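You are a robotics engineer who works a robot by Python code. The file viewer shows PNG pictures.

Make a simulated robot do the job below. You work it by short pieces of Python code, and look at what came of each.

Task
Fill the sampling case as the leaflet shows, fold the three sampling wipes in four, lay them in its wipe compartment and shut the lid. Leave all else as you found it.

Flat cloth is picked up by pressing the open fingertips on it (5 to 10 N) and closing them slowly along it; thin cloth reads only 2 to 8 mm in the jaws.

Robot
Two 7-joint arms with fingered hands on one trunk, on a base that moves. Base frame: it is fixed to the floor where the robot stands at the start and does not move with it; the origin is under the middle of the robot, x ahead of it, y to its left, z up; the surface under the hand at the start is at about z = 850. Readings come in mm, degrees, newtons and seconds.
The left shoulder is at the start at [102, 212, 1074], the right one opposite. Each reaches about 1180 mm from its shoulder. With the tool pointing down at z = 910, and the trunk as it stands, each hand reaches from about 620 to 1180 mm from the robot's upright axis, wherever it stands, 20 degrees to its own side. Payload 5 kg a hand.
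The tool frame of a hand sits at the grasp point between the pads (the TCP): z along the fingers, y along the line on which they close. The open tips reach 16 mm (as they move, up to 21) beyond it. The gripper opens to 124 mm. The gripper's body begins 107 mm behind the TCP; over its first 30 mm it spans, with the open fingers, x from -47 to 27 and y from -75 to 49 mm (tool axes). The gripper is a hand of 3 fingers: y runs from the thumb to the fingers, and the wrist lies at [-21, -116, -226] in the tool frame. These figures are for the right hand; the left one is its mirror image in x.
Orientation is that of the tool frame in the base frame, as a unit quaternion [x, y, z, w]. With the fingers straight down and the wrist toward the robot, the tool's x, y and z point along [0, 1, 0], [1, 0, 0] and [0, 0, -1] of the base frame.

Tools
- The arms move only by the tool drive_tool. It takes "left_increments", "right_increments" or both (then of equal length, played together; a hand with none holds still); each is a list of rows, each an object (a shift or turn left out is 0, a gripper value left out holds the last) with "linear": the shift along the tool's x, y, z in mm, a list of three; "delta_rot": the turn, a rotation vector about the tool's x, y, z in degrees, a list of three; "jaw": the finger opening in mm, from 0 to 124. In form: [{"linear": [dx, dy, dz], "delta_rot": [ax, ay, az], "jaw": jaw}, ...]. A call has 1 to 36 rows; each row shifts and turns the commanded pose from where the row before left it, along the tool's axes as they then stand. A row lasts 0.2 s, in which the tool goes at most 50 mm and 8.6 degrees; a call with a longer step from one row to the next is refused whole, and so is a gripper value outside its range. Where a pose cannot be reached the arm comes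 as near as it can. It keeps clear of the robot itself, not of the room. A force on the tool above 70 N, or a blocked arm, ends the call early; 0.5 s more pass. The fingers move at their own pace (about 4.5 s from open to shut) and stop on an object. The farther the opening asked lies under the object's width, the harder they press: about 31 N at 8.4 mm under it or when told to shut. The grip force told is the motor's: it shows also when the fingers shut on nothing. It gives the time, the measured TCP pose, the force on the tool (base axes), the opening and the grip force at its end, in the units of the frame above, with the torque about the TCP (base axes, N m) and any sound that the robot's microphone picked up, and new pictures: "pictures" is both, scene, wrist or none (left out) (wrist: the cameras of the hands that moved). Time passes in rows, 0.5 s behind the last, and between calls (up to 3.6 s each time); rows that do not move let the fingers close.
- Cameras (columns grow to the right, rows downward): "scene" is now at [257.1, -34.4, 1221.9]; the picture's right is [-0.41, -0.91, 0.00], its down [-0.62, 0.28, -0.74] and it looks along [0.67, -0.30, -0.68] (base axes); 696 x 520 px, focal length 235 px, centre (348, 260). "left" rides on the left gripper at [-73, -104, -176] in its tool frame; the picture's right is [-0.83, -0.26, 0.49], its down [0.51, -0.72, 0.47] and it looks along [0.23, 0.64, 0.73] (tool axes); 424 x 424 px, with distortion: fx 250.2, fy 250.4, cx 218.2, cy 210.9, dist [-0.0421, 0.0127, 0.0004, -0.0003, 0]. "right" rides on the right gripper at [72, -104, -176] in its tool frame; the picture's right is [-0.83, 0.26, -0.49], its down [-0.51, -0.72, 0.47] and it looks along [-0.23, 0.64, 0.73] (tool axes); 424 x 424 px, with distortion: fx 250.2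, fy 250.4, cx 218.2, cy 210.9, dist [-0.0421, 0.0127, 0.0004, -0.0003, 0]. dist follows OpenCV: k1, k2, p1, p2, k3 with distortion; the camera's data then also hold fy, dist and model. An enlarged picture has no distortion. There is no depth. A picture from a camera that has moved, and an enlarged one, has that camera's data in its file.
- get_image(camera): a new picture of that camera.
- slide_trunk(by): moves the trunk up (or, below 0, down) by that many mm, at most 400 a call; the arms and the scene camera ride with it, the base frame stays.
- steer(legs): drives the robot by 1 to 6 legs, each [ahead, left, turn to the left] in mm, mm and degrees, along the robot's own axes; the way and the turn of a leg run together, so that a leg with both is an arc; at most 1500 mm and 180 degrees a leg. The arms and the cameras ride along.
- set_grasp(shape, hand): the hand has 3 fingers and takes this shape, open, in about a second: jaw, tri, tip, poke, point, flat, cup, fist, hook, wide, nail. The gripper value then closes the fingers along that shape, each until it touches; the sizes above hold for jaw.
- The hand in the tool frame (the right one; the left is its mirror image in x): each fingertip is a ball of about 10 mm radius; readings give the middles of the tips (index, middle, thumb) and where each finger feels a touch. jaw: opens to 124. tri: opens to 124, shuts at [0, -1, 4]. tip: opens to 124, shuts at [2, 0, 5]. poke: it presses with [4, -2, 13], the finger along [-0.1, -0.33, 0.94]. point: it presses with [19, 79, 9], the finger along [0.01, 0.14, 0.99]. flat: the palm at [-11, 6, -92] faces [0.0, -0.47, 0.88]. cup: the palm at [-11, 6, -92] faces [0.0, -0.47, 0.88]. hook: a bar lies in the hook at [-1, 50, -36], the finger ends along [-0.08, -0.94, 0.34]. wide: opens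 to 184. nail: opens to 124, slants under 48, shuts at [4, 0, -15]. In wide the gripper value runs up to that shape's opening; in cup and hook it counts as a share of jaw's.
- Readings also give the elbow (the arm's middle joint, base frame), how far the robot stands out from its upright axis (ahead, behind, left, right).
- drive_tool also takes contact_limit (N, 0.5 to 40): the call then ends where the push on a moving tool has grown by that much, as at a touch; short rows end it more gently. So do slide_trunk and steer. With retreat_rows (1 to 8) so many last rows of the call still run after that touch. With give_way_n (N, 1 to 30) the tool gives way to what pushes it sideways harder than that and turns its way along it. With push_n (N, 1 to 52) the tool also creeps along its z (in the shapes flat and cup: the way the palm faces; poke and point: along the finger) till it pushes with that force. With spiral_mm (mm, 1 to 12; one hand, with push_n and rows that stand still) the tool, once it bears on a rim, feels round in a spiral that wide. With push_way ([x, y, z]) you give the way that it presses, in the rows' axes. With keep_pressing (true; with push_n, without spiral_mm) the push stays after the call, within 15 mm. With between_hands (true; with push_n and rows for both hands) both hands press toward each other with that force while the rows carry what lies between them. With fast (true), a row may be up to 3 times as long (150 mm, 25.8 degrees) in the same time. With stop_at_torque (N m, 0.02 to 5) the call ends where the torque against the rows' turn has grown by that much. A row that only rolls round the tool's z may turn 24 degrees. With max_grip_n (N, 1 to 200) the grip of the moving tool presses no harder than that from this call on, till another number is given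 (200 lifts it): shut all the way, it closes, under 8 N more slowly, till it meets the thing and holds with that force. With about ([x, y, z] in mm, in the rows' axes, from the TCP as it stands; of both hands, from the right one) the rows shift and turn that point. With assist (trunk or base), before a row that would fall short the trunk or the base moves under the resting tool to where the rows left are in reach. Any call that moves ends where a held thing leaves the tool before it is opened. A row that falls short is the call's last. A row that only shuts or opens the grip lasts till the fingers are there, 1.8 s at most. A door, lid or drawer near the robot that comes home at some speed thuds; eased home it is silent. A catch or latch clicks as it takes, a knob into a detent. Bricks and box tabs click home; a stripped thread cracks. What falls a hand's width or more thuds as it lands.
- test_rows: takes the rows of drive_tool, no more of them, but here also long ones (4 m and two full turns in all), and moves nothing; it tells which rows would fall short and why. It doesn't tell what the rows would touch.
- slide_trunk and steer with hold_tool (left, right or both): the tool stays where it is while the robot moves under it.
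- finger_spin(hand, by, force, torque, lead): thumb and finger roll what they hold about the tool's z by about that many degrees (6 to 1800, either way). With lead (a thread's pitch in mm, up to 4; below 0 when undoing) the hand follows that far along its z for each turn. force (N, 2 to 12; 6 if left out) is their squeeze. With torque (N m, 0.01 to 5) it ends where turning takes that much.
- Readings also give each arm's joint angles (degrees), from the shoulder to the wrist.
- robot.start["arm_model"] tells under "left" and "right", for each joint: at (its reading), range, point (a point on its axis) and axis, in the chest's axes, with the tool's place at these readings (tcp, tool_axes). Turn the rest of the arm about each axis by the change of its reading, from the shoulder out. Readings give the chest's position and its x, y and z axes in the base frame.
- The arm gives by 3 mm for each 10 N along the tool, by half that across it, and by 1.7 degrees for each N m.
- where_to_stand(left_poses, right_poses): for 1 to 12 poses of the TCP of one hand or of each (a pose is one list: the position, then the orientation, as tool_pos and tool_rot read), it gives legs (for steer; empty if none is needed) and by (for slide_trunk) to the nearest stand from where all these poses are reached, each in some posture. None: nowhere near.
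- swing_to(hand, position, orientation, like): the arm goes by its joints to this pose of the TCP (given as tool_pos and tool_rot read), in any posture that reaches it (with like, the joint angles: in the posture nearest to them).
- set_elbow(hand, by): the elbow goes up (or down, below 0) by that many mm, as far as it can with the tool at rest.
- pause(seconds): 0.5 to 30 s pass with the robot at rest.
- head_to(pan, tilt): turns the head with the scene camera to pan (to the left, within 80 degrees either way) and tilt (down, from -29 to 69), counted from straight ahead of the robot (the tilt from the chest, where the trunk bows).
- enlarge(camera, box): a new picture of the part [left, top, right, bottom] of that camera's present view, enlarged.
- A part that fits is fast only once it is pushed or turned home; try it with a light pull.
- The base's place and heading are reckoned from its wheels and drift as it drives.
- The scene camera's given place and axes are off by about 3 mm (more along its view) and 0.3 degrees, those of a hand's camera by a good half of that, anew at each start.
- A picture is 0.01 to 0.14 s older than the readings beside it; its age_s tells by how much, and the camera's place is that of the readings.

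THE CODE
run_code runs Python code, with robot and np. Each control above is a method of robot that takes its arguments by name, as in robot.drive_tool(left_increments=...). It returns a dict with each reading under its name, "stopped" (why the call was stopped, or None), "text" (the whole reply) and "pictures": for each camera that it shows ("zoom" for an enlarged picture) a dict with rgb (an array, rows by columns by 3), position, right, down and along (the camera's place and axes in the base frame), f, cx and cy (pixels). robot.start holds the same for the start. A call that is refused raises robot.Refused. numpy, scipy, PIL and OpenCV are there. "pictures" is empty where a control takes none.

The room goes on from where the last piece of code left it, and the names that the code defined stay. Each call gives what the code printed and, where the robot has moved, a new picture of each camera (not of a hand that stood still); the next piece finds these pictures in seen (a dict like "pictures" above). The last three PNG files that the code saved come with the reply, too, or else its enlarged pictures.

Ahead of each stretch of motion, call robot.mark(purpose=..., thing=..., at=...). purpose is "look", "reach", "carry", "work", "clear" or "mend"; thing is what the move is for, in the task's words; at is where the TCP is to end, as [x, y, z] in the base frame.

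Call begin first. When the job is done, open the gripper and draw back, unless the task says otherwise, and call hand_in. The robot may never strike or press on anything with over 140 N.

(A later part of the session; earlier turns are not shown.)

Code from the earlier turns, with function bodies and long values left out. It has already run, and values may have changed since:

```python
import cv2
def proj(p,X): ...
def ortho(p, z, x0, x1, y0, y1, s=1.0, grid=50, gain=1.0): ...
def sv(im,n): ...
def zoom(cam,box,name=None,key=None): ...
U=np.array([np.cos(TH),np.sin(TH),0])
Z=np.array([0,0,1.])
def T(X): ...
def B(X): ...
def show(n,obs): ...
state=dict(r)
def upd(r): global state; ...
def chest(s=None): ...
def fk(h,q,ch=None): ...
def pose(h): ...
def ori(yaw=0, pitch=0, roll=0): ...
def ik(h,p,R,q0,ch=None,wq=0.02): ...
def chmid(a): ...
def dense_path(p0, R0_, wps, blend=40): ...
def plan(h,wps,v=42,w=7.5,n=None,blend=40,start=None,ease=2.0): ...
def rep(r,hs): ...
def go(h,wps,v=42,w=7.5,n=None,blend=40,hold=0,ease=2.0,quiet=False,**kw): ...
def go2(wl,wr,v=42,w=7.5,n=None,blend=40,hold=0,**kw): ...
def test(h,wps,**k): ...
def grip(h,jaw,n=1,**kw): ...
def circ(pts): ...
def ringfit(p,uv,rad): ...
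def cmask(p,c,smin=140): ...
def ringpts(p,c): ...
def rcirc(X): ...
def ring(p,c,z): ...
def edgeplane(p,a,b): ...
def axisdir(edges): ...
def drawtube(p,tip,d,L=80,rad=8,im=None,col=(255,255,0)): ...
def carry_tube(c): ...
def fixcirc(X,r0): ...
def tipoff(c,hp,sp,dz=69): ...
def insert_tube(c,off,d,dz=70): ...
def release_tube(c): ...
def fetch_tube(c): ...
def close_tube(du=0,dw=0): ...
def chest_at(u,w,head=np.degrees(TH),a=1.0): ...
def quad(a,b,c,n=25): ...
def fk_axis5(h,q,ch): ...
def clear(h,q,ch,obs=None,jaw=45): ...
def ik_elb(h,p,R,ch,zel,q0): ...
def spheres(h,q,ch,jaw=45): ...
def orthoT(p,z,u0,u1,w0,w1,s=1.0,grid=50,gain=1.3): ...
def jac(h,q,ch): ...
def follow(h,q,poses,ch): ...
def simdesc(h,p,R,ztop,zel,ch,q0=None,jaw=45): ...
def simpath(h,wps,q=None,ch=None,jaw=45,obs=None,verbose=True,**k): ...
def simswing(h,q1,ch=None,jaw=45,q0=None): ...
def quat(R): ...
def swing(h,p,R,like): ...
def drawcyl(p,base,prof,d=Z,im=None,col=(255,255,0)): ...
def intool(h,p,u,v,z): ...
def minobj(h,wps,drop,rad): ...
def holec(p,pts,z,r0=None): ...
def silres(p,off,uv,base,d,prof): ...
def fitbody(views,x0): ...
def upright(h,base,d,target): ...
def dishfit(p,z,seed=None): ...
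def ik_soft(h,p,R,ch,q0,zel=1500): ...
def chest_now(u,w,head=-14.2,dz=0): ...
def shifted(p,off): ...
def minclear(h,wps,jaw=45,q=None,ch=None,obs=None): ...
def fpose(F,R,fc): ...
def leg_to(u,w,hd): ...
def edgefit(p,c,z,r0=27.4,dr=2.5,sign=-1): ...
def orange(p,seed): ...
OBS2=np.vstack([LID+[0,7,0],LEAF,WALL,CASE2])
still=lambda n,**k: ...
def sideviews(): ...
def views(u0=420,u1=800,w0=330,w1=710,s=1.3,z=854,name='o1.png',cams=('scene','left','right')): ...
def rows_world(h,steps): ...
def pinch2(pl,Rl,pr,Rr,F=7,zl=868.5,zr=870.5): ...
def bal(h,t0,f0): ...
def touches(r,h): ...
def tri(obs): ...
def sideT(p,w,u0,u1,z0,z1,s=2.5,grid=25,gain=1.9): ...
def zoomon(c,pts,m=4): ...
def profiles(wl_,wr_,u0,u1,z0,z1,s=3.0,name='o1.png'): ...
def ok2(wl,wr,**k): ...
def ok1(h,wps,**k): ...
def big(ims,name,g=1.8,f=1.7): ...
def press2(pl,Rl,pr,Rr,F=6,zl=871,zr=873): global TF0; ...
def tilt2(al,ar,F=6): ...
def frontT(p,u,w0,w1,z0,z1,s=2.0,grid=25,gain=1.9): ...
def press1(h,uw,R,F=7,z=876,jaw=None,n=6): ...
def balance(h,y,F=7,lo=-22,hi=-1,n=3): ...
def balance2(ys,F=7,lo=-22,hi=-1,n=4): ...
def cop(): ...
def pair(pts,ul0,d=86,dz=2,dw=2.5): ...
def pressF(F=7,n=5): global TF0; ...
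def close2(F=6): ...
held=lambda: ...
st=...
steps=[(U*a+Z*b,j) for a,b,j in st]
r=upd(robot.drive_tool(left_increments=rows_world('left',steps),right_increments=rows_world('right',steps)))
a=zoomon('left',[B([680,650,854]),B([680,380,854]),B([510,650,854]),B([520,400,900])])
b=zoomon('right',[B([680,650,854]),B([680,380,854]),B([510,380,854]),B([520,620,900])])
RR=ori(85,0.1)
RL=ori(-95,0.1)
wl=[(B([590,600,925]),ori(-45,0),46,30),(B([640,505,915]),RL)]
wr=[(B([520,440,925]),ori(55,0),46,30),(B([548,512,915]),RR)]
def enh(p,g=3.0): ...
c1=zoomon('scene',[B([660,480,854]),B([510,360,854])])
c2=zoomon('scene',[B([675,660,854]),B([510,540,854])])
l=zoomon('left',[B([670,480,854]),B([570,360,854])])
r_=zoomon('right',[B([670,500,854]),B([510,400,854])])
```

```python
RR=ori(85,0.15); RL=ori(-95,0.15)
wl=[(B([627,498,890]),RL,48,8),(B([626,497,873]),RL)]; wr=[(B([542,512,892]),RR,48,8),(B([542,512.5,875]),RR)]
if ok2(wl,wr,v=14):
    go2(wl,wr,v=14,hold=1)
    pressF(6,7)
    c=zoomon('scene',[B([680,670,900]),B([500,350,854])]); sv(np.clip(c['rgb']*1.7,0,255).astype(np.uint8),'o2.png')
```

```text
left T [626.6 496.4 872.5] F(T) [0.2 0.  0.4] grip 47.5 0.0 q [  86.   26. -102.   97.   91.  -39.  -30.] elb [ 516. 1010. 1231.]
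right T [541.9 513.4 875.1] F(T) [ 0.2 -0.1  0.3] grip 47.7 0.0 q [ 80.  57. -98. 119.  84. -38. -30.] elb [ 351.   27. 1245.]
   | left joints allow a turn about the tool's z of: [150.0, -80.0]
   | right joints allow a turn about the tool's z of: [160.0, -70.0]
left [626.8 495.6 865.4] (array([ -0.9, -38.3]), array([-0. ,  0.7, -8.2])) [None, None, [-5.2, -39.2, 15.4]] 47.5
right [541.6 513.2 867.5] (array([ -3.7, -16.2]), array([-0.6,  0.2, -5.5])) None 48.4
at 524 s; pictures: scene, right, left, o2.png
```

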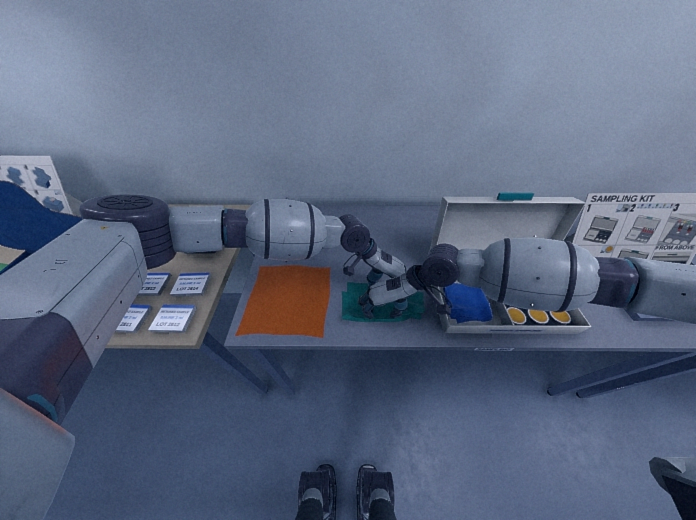

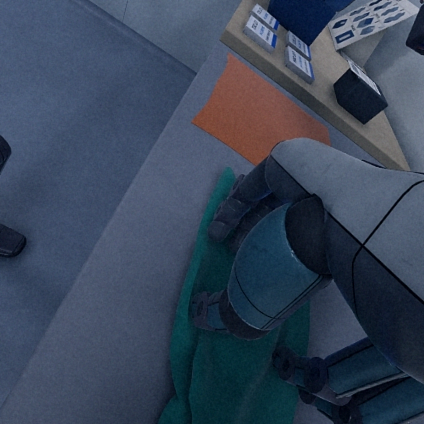

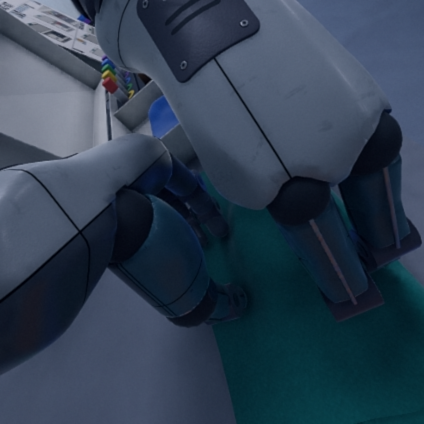

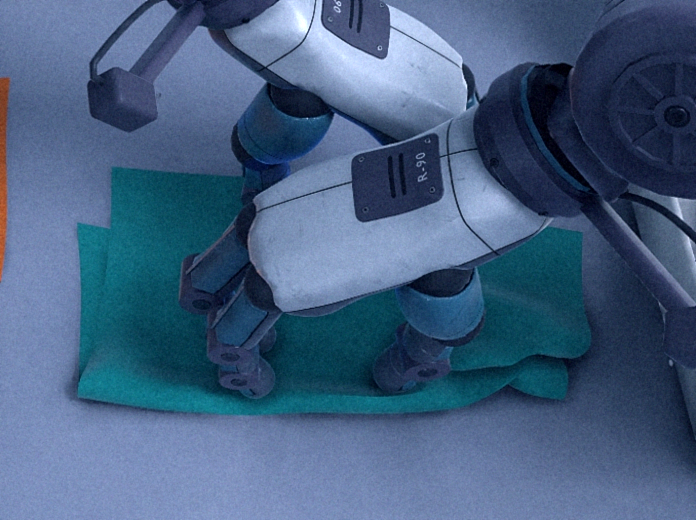

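```python
robot.mark(purpose='work',thing='green sampling wipe (second fold)',at=B([584,505,1030]).tolist())
r=upd(robot.drive_tool(left_increments=[{'delta_rot':[0.6,0,0]},{'jaw':0.0}]+still(2),right_increments=[{'delta_rot':[0.1,0,0]},{'jaw':0.0}]+still(2),push_n=6,max_grip_n=25))
for h in ('left','right'): print(h,T(pose(h)[0]),state[h+'_grip_width'],state[h+'_grip_force'],state[h+'_fingertips'],r['stopped'])
views(480,720,330,690,1.6,name='o3.png')
c=zoomon('scene',[B([680,670,900]),B([500,350,854])]); sv(np.clip(c['rgb']*1.7,0,255).astype(np.uint8),'o2.png')
```

```text
left [627.3 496.5 865.8] 0.0 25.5 [[-11.2, 4.5, 5.7], [16.1, 1.5, 4.7], [-0.7, -10.0, 4.7]] None
right [542.3 513.4 867.4] 0.0 24.7 [[4.5, 6.9, 4.9], [-17.4, 5.1, 3.8], [-3.6, -8.0, 3.1]] None
at 528 s; pictures: scene, right, left, o3.png, o2.png
```

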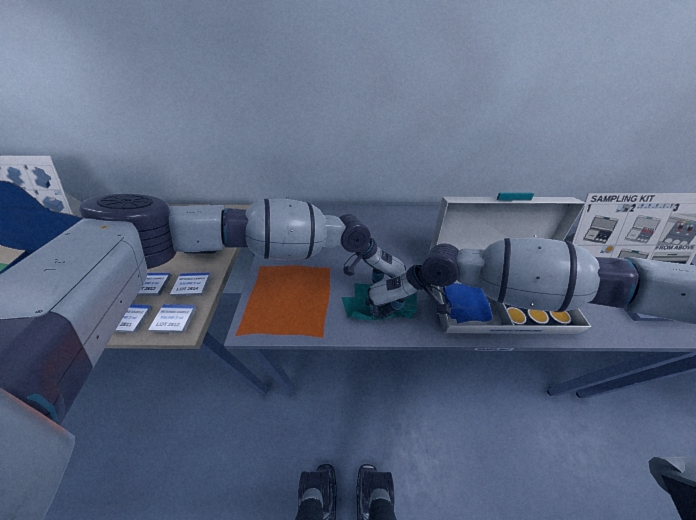

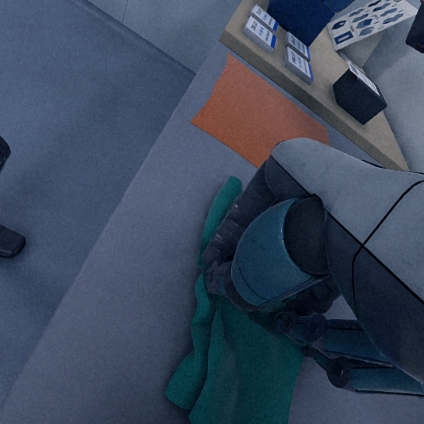

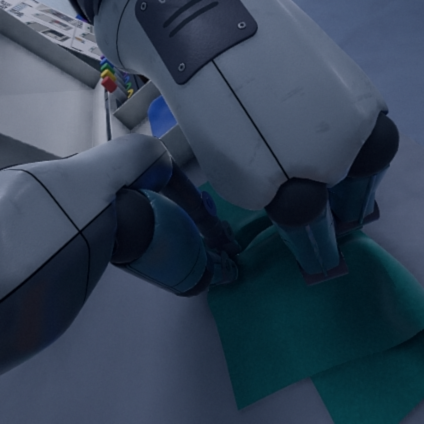

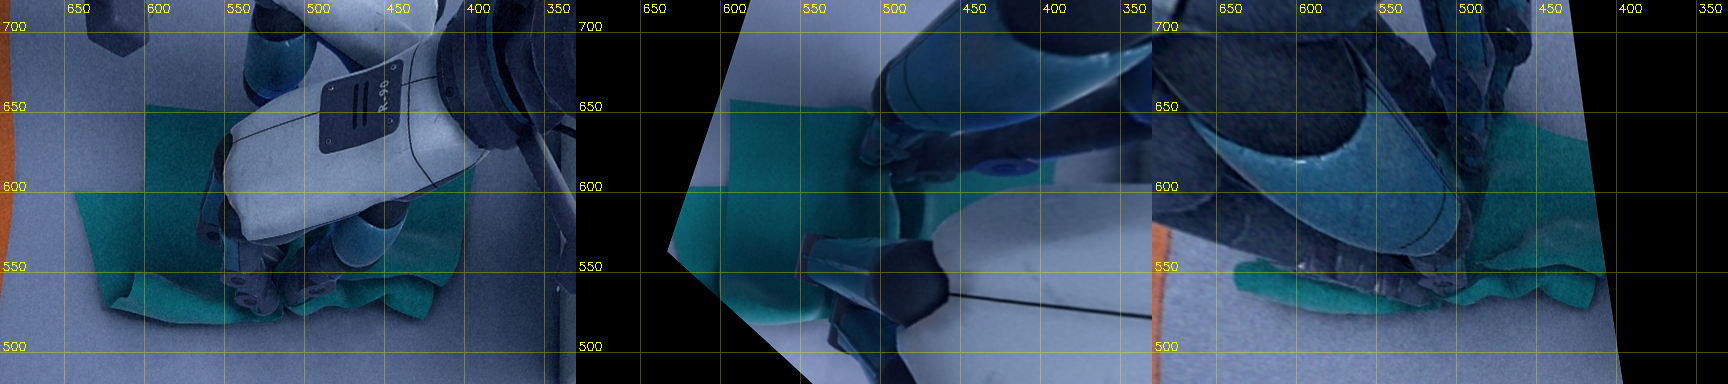

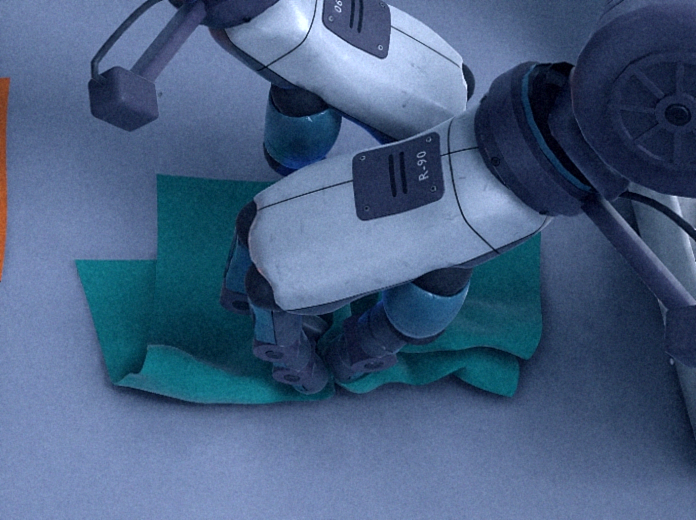

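```python
robot.mark(purpose='mend',thing='green sampling wipe (lower layer not caught, fold it afresh)',at=B([612,497,910]).tolist())
go2([(B([627,496.5,873]),None,22)],[(B([542,513,875]),None,22)],v=3,n=4,hold=1)
Rl=ori(-20,0.1); Rr=ori(2,0.3)
wl=[(B([629,497,915]),RL,None,15),(B([640,570,925]),ori(-60,0),42,25),(B([628,574,905]),Rl)]
wr=[(B([541,512,917]),RR,None,15),(B([548,430,927]),ori(50,0),42,25),(B([598,418,907]),Rr)]
if ok2(wl,wr,v=26,w=8):
    go2(wl,wr,v=26,w=8)
    views(480,720,330,690,1.6,name='o3.png')
    a=zoomon('left',[B([680,650,854]),B([680,380,854]),B([510,650,854]),B([560,400,900])]); b=zoomon('right',[B([680,650,854]),B([680,380,854]),B([510,380,854]),B([560,620,900])]); big([a,b],'o1.png')
```

```text
left T [627.2 496.7 870.5] F(T) [0.1 0.  0.3] grip 20.9 0.0 q [  86.   26. -102.   97.   90.  -40.  -29.] elb [ 517. 1008. 1229.]
right T [541.7 512.7 872.9] F(T) [0.1 0.  0.4] grip 15.0 2.2 q [ 80.  57. -98. 118.  84. -38. -30.] elb [ 349.   27. 1242.]
   | left joints allow a turn about the tool's z of: [150.0, -80.0]
   | right joints allow a turn about the tool's z of: [160.0, -70.0]
left T [627.9 573.4 904.9] F(T) [ 0.  -0.2  0.2] grip 38.9 0.0 q [ 77.  34. -92. 118.  28. -73.  73.] elb [ 466. 1070. 1178.]
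right T [598.1 418.3 907.7] F(T) [ 0.2 -0.4  0. ] grip 41.8 0.0 q [ 68.  63. -84. 130.  25. -69.  76.] elb [ 294.    2. 1219.]
   | left joints allow a turn about the tool's z of: [230.0, -100.0]
   | right joints allow a turn about the tool's z of: [100.0, -240.0]
at 534 s; pictures: scene, right, left, o3.png, o1.png
```

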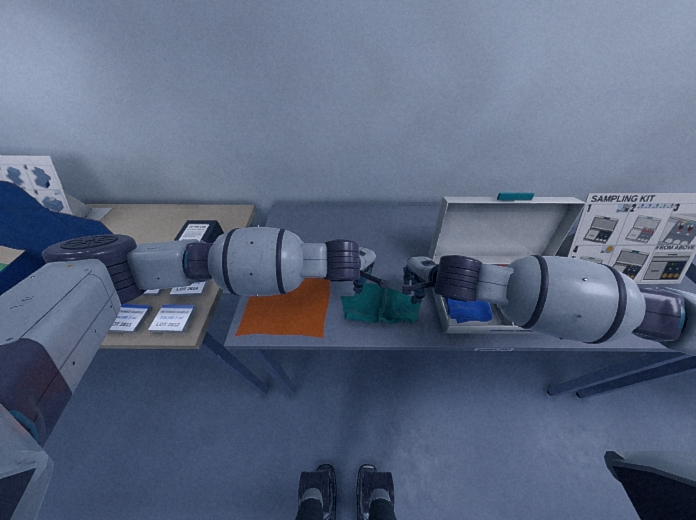

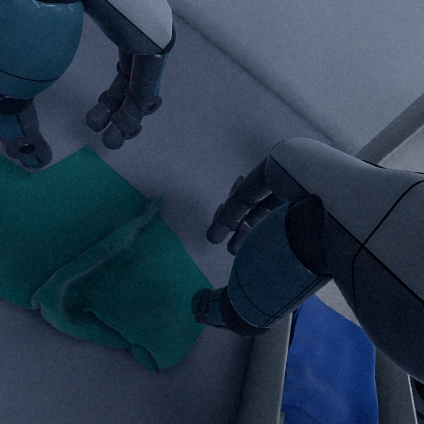

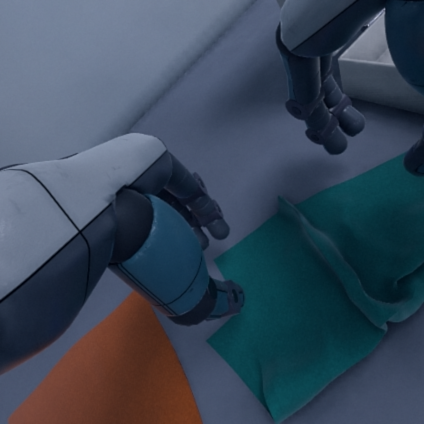

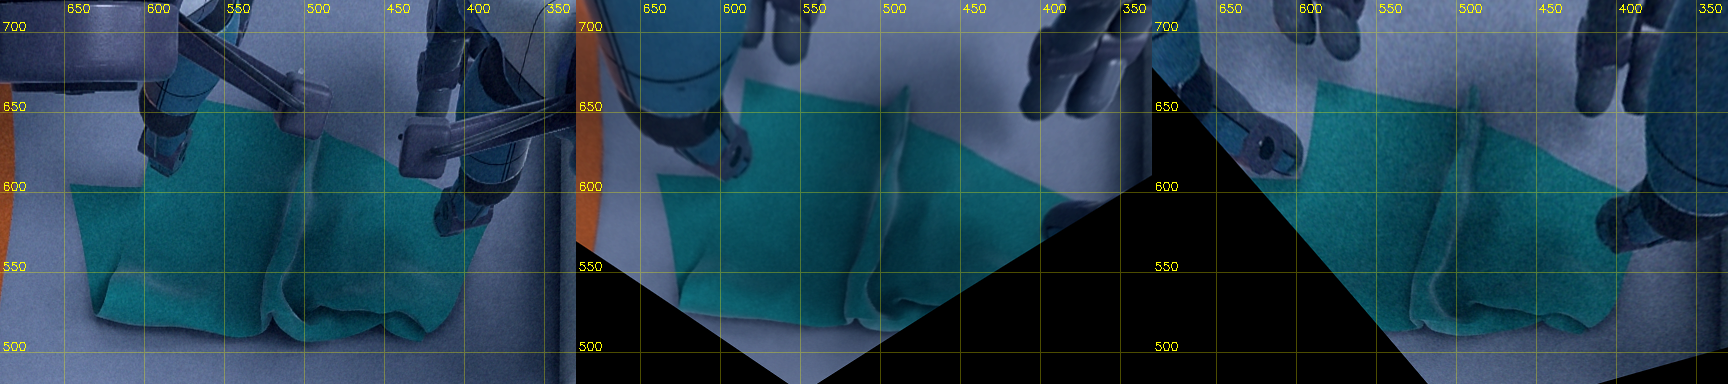

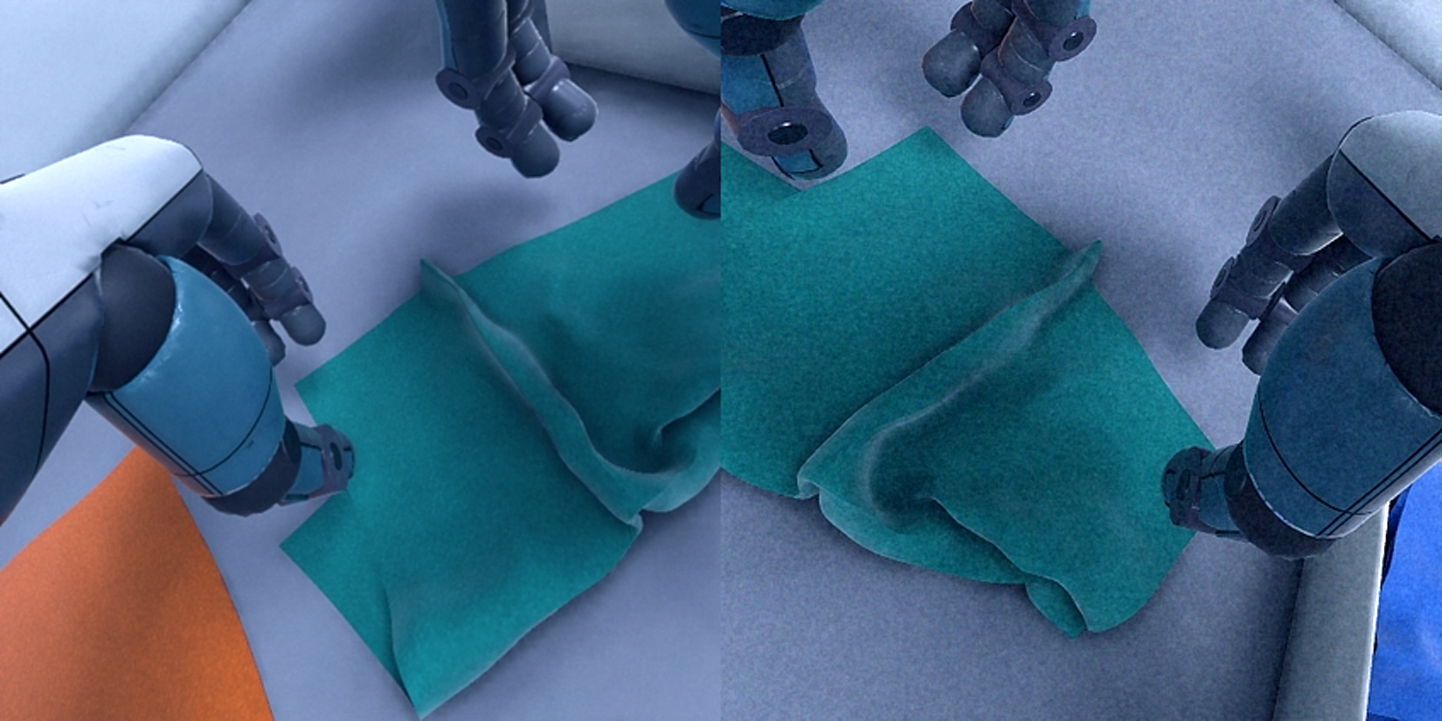

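```python
Rr=ori(0,0.0); Rl=ori(-26,0.1)
wl=[(B([632,580,908]),Rl)]; wr=[(B([566,444,900]),Rr,72,8),(B([565,445,876]),Rr)]
if ok2(wl,wr,v=8):
    go2(wl,wr,v=9,n=9,hold=1)
    TF0['right']=(np.array(state['right_torque']),np.array(state['right_wrist_force']))
    r=upd(robot.drive_tool(right_increments=still(7),push_n=6)); rep(r,['right']); print(bal('right',*TF0['right']),touches(r,'right'),state['right_fingertips'])
    b=zoomon('right',[B([640,500,854]),B([500,500,854]),B([500,390,854]),B([630,390,854])]); a=zoomon('left',[B([640,500,854]),B([540,500,854]),B([540,390,854]),B([630,390,854])]); big([a,b],'o1.png',g=2.2)
```

```text
left T [631.6 580.  908. ] F(T) [-0.3 -0.2  0.5] grip 38.9 0.0 q [ 78.  36. -93. 118.  31. -67.  68.] elb [ 463. 1084. 1190.]
right T [565.3 444.5 875.4] F(T) [ 0.2 -0.1  0.1] grip 69.3 0.0 q [ 64.  60. -87. 132.  18. -73.  82.] elb [ 300.   16. 1190.]
   | left joints allow a turn about the tool's z of: [230.0, -110.0]
   | right joints allow a turn about the tool's z of: [40.0, -250.0]
right T [565.9 444.9 866.4] F(T) [-0.6 -1.4  7.7] grip 70.6 0.0 q [ 63.  59. -87. 131.  17. -72.  83.] elb [ 300.   18. 1185.]
   | left_mean force: [-0.21, -0.02, 0.29]
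   | right_mean force: [-0.05, -0.52, 2.6]
   | right_touch: [-, -, [5.1, -52.8, 16.6]]
   | right joints allow a turn about the tool's z of: [40.0, -220.0]
(array([-6. , 37.7]), array([-1.3, -0.8, -7.6])) [None, None, [5.1, -52.8, 16.6]] [[8.8, 44.7, 5.4], [-14.7, 45.4, 4.0], [0.5, -46.9, 2.8]]
at 538 s; pictures: scene, right, left, o1.png
```

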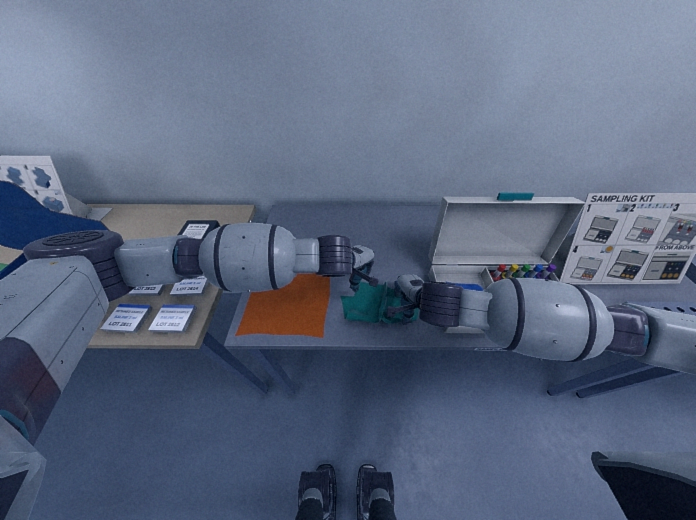

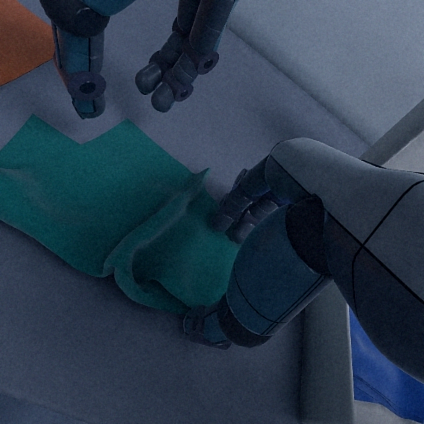

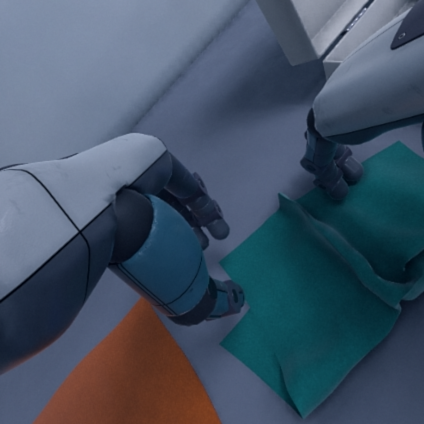

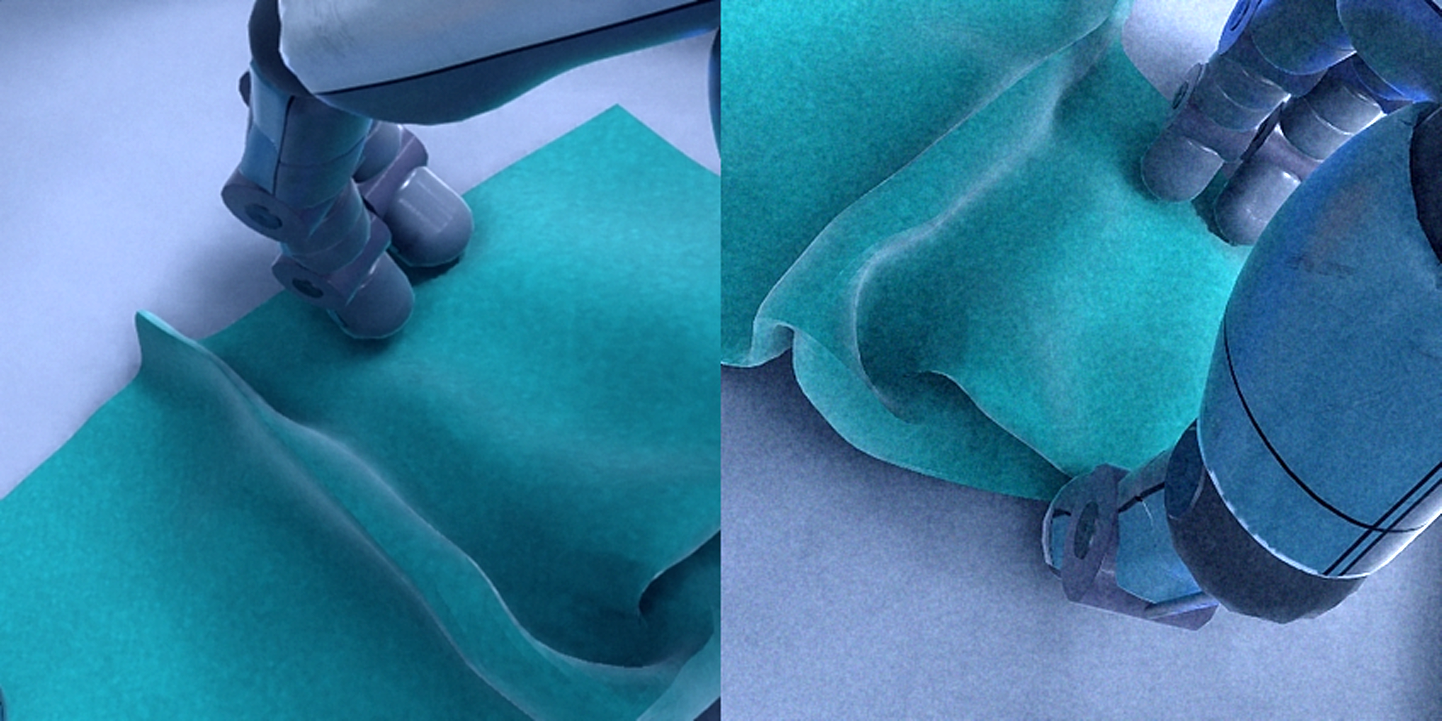

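```python
Rr=ori(0,0.5)
go('right',[(B([565,450,884]),Rr,None,4),(B([573,456,884]),Rr,None,4),(B([573,456,871]),Rr)],v=10,quiet=True)
TF0['right']=(np.array(state['right_torque']),np.array(state['right_wrist_force']))
r=upd(robot.drive_tool(right_increments=still(4),push_n=7)); rep(r,['right']); print(bal('right',*TF0['right']),touches(r,'right'))
Rw=rows_world('right',[(U*2.9,114 if i==0 else None) for i in range(7)])+still(1)
r=upd(robot.drive_tool(right_increments=Rw,push_n=7)); rep(r,['right']); print(bal('right',*TF0['right']),state['right_fingertips'])
views(480,720,330,690,1.6,name='o3.png')
b=zoomon('right',[B([680,500,854]),B([500,500,854]),B([500,390,854]),B([660,390,854])]); a=zoomon('left',[B([680,500,854]),B([540,500,854]),B([540,370,854]),B([660,370,854])]); big([a,b],'o1.png',g=2.2)
```

```text
right T [572.9 455.8 866.2] F(T) [ 0.1 -1.3  8.1] grip 71.7 0.1 q [ 63.  58. -86. 130.  18. -74.  82.] elb [ 309.   26. 1178.]
   | left_mean force: [-0.15, -0.15, 0.13]
   | right_mean force: [0.04, -0.87, 5.2]
   | right_touch: [[14.0, 48.7, 16.4], -, [5.3, -53.0, 14.5]]
   | right joints allow a turn about the tool's z of: [40.0, -210.0]
(array([-6. , 25.9]), array([-1. , -0.2, -7.9])) [[14.0, 48.7, 16.4], None, [5.3, -53.0, 14.5]]
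right T [593.9 456.4 865.3] F(T) [ 0.6 -0.4  6.8] grip 114.4 0.1 q [ 63.  56. -85. 127.  18. -72.  81.] elb [ 316.   32. 1176.]
   | right joints allow a turn about the tool's z of: [30.0, -210.0]
(array([-17.7,  84.8]), array([-0.1,  0.3, -6.6])) [[8.0, 66.7, 6.3], [-15.1, 66.7, 3.6], [0.1, -70.3, 3.2]]
at 543 s; pictures: scene, right, o3.png, o1.png
```

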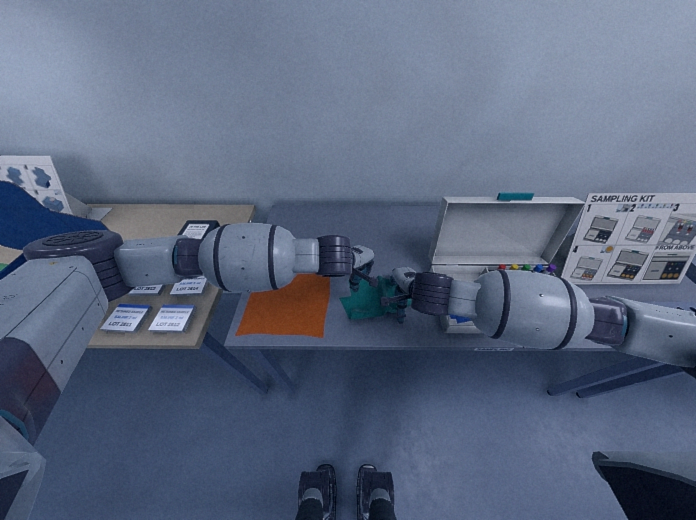

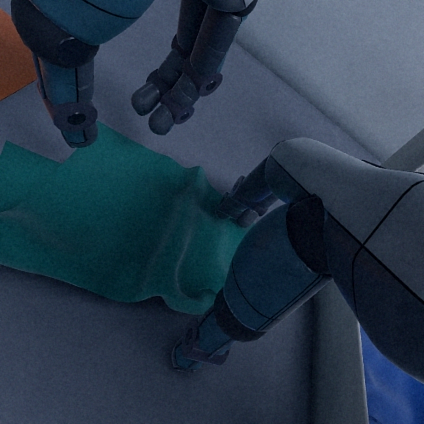

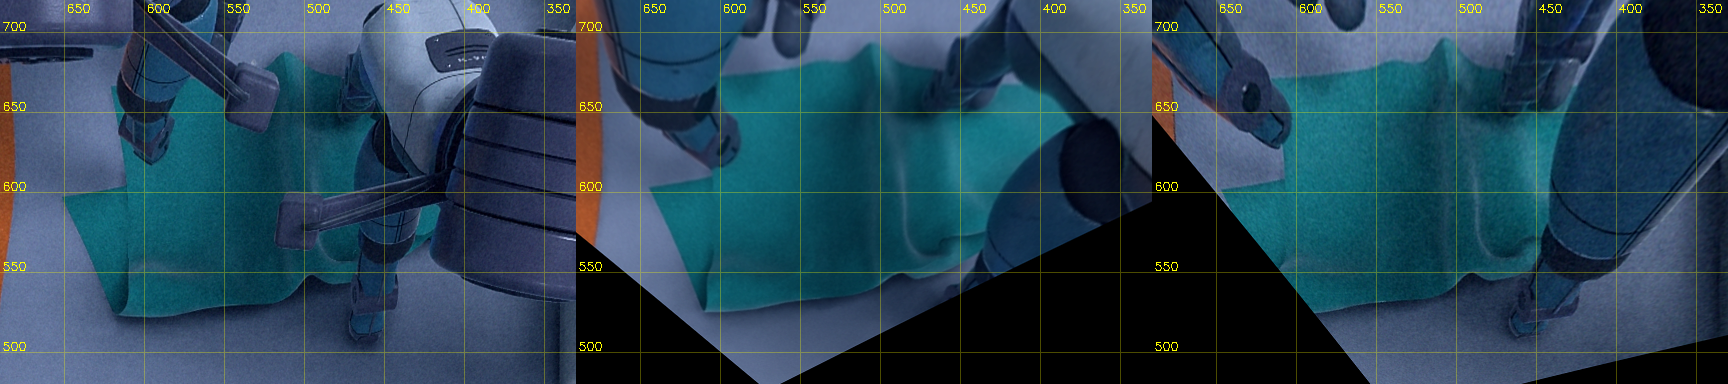

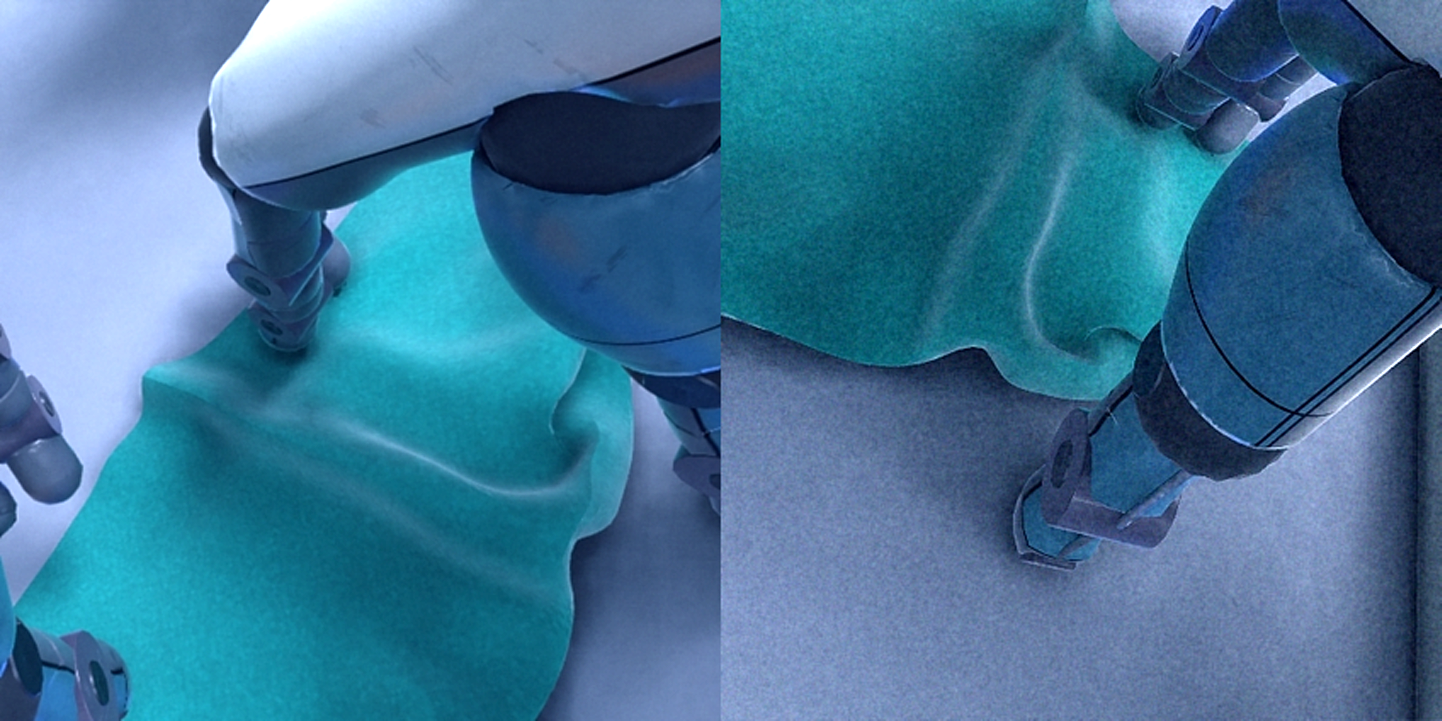

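```python
Rr=ori(4,0.2); Rl=ori(-6,0.1)
wl=[(B([642,583,900]),Rl,38)]; wr=[(B([594,456,895]),None,38,10),(B([638,412,904]),Rr)]
if ok2(wl,wr,v=8):
    go2(wl,wr,v=12,n=13,hold=1)
    views(500,720,330,690,1.6,name='o3.png')
    b=zoomon('right',[B([690,480,854]),B([540,480,854]),B([540,370,854]),B([690,370,854])]); a=zoomon('left',[B([690,480,854]),B([590,480,854]),B([590,370,854]),B([690,370,854])])
    sv(cv2.resize(np.hstack([enh(a),enh(b)]),None,fx=1.7,fy=1.7),'o1.png')
```

```text
left T [642.5 582.6 900.5] F(T) [0.2 0.  0.2] grip 37.2 0.1 q [ 75.  32. -90. 117.  26. -82.  83.] elb [ 468. 1054. 1162.]
right T [637.7 411.7 900.5] F(T) [ 0.1 -0.2  0.3] grip 34.8 0.0 q [ 68.  61. -83. 124.  29. -64.  71.] elb [ 304.    7. 1217.]
   | left joints allow a turn about the tool's z of: [240.0, -90.0]
   | right joints allow a turn about the tool's z of: [100.0, -230.0]
at 546 s; pictures: scene, right, left, o3.png, o1.png
```

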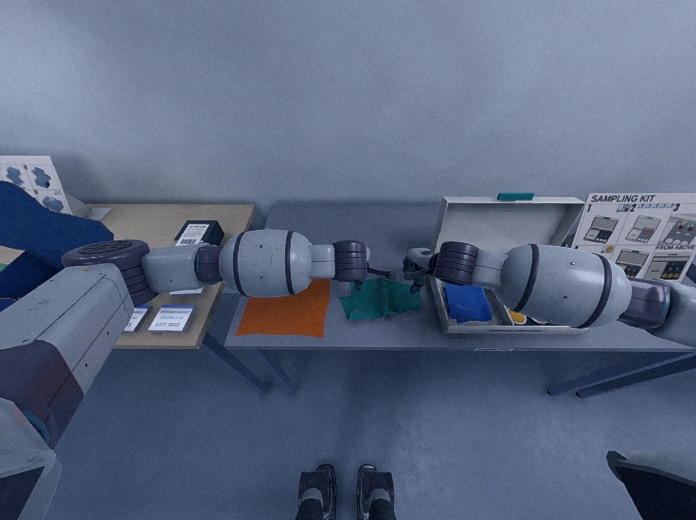

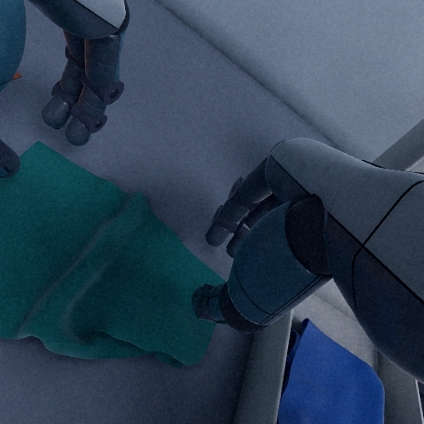

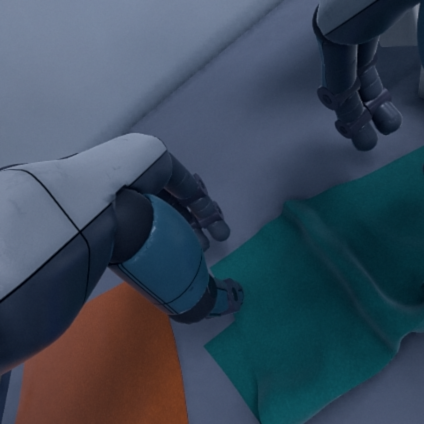

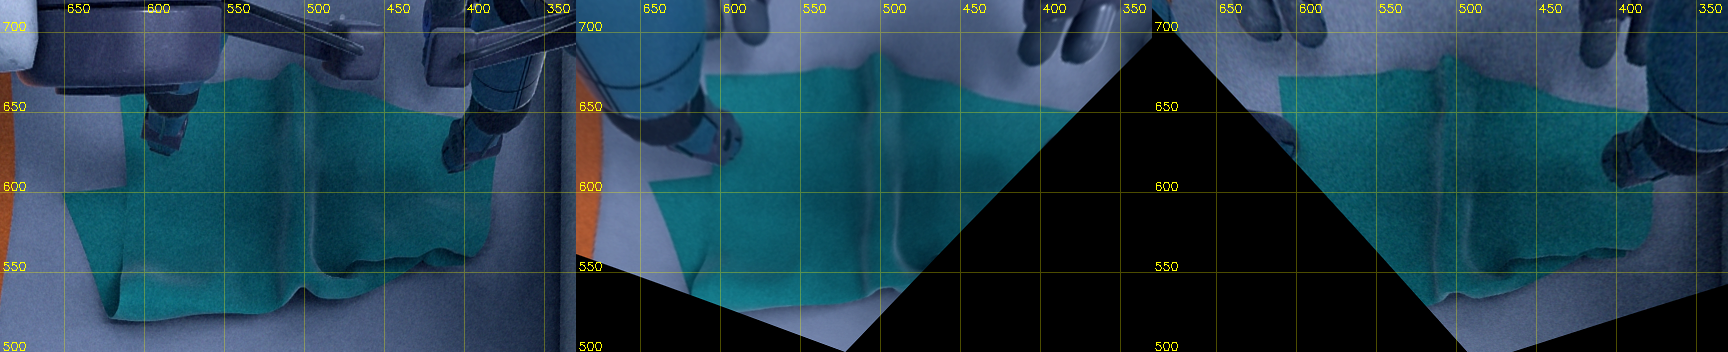

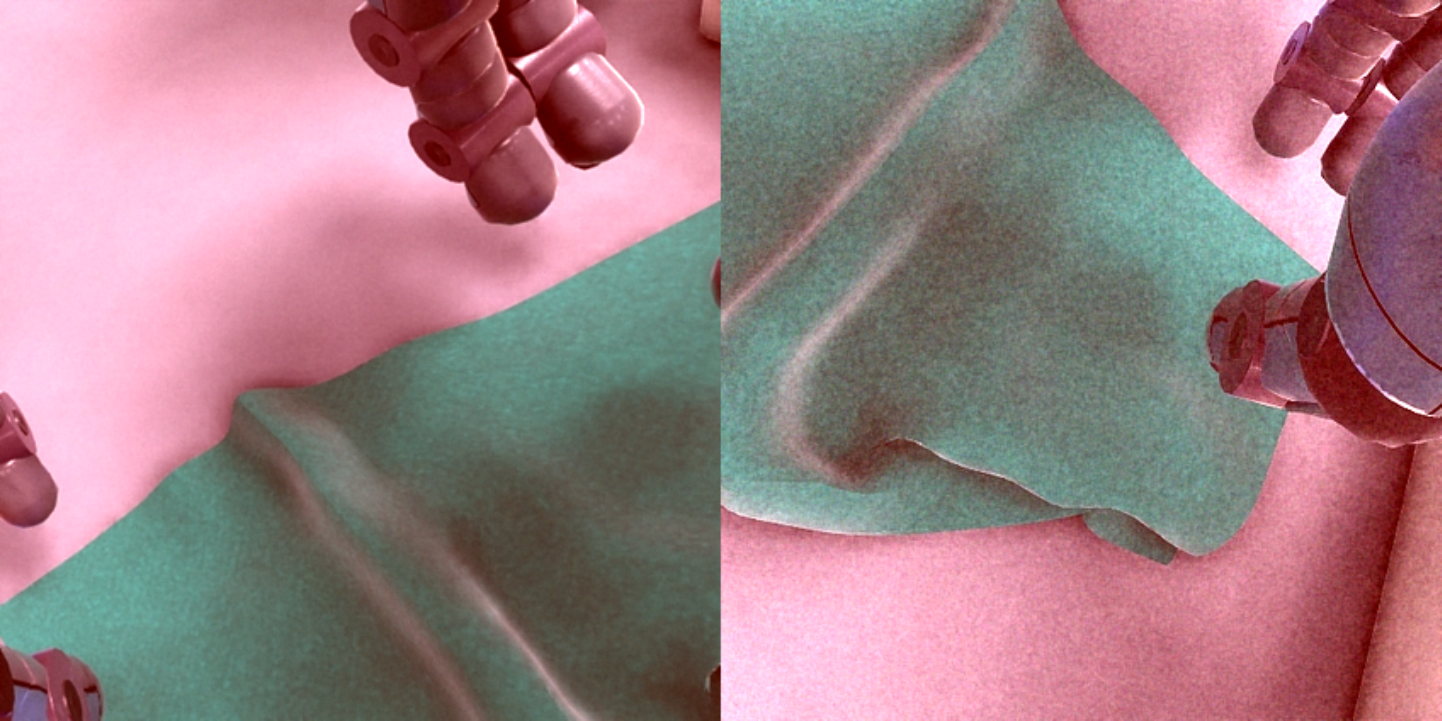

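```python
Rr=ori(82,0.2); Rl=ori(-4,0.1)
wl=[(B([640,585,890]),Rl,40,6),(B([639,585,871]),Rl)]; wr=[(B([638,420,896]),Rr,42,8),(B([639,420,873]),Rr)]
c=minclear('right',wr,jaw=42,obs=OBS2)
if c>8 and ok2(wl,wr,v=12,w=8):
    robot.mark(purpose='mend',thing='green sampling wipe (far corners of the top layer)',at=B([639,502,867]).tolist())
    go2(wl,wr,v=12,w=8,hold=1)
    pressF(6,6)
    b=zoomon('right',[B([680,470,854]),B([590,470,854]),B([590,370,854]),B([680,370,854])]); a=zoomon('left',[B([690,630,854]),B([590,630,854]),B([590,550,854]),B([690,550,854])]); big([a,b],'o1.png',g=2.2)
    c=zoomon('scene',[B([690,670,900]),B([500,350,854])]); sv(np.clip(c['rgb']*1.7,0,255).astype(np.uint8),'o2.png')
```

```text
min clear ('ttip', 25) at [638. 420. 893.] end q [ 80.  59. -94. 104. 103. -43. -51.]
left T [638.8 585.6 870.3] F(T) [-0.1 -0.1  0. ] grip 38.3 0.1 q [ 72.  31. -91. 115.  23. -82.  85.] elb [ 459. 1050. 1145.]
right T [638.4 420.  872.5] F(T) [0.4 0.  0.2] grip 39.6 0.2 q [ 79.  59. -93. 104. 102. -44. -51.] elb [ 339.   19. 1249.]
   | left joints allow a turn about the tool's z of: [70.0, -90.0]
   | right joints allow a turn about the tool's z of: [120.0, -150.0]
left [638.2 585.4 865.7] (array([ -3.1, -34.2]), array([ 0.4,  0.4, -7.1])) None 41.4
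right [638.8 420.1 868.4] (array([ 1. , 31.1]), array([-0.3, -0.4, -5.4])) None 40.9
at 551 s; pictures: scene, right, left, o1.png, o2.png
```

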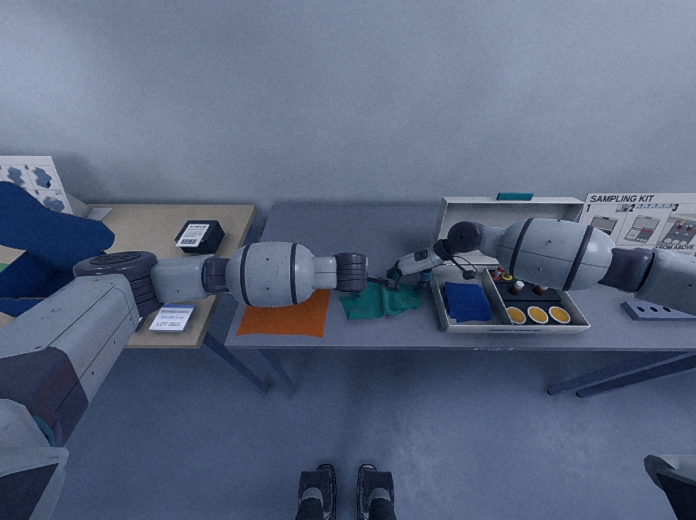

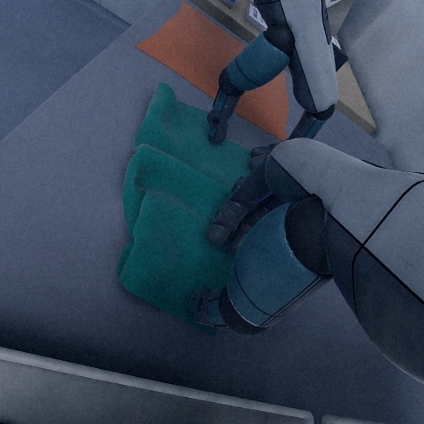

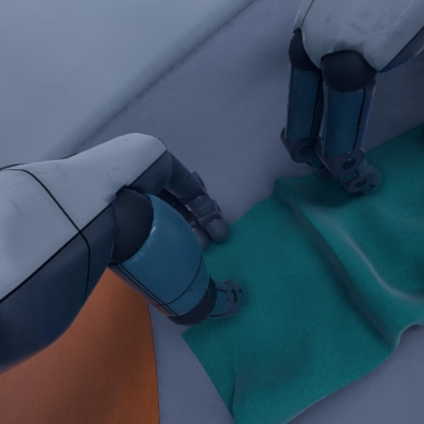

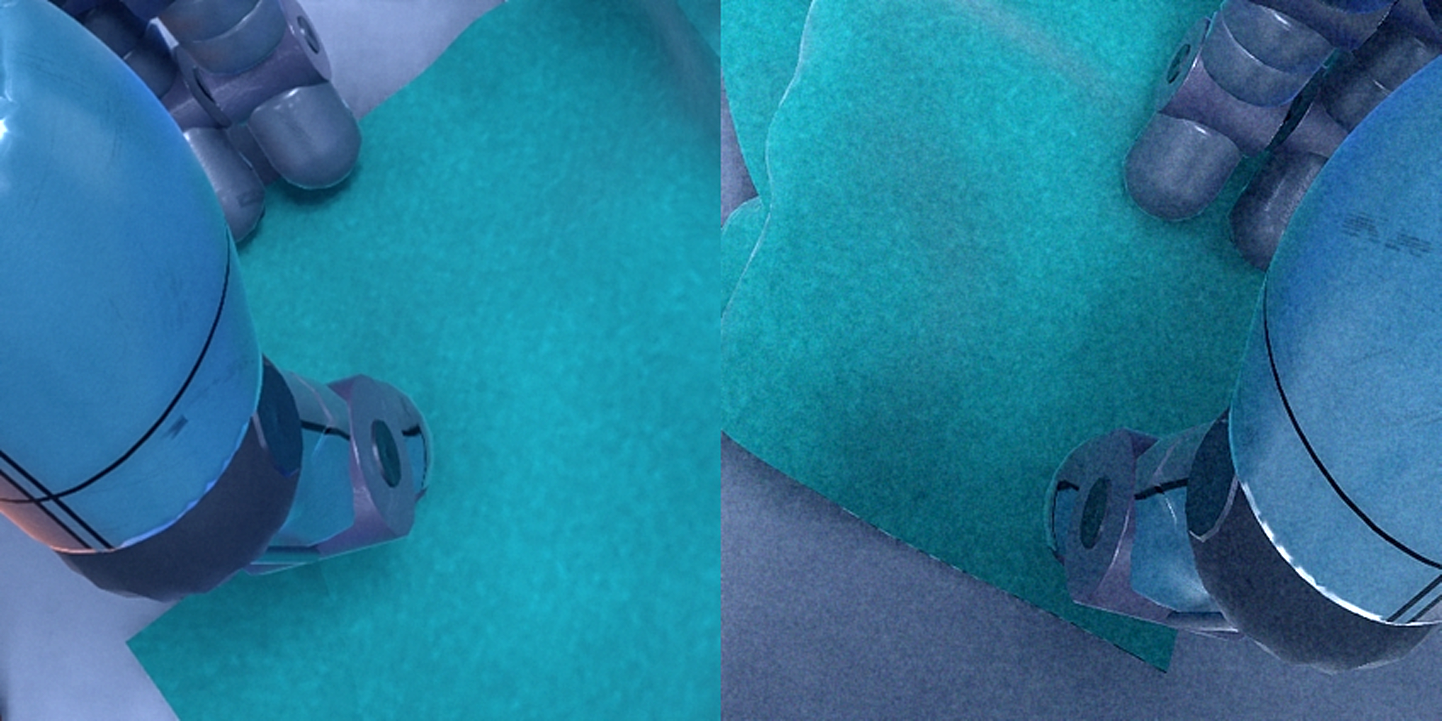

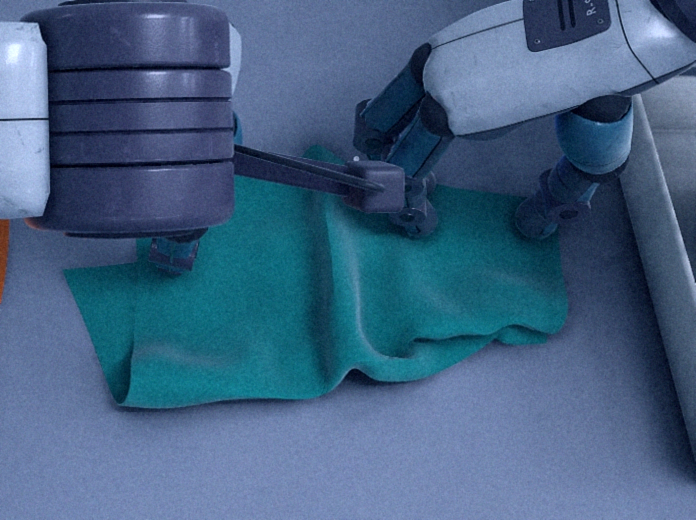

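```python
o=tilt2(0.7,-1.0,F=6)
```

```text
left [638.3 585.8 865.9] pitch -0.39 (array([ -1.1, -38.7]), array([ 0.2,  0.6, -5.4])) None [[-8.5, 30.0, 4.3], [15.6, 29.6, 4.8], [0.1, -31.2, 3.7]] 41.4
right [639.1 419.6 868.3] pitch 0.65 (array([-7.8, -8. ]), array([ 1. , -0.8, -7.1])) [None, None, [5.4, -35.7, 16.0]] [[7.4, 31.3, 5.1], [-15.6, 30.3, 4.7], [0.0, -31.9, 3.9]] 41.6
at 552 s; pictures: scene
```

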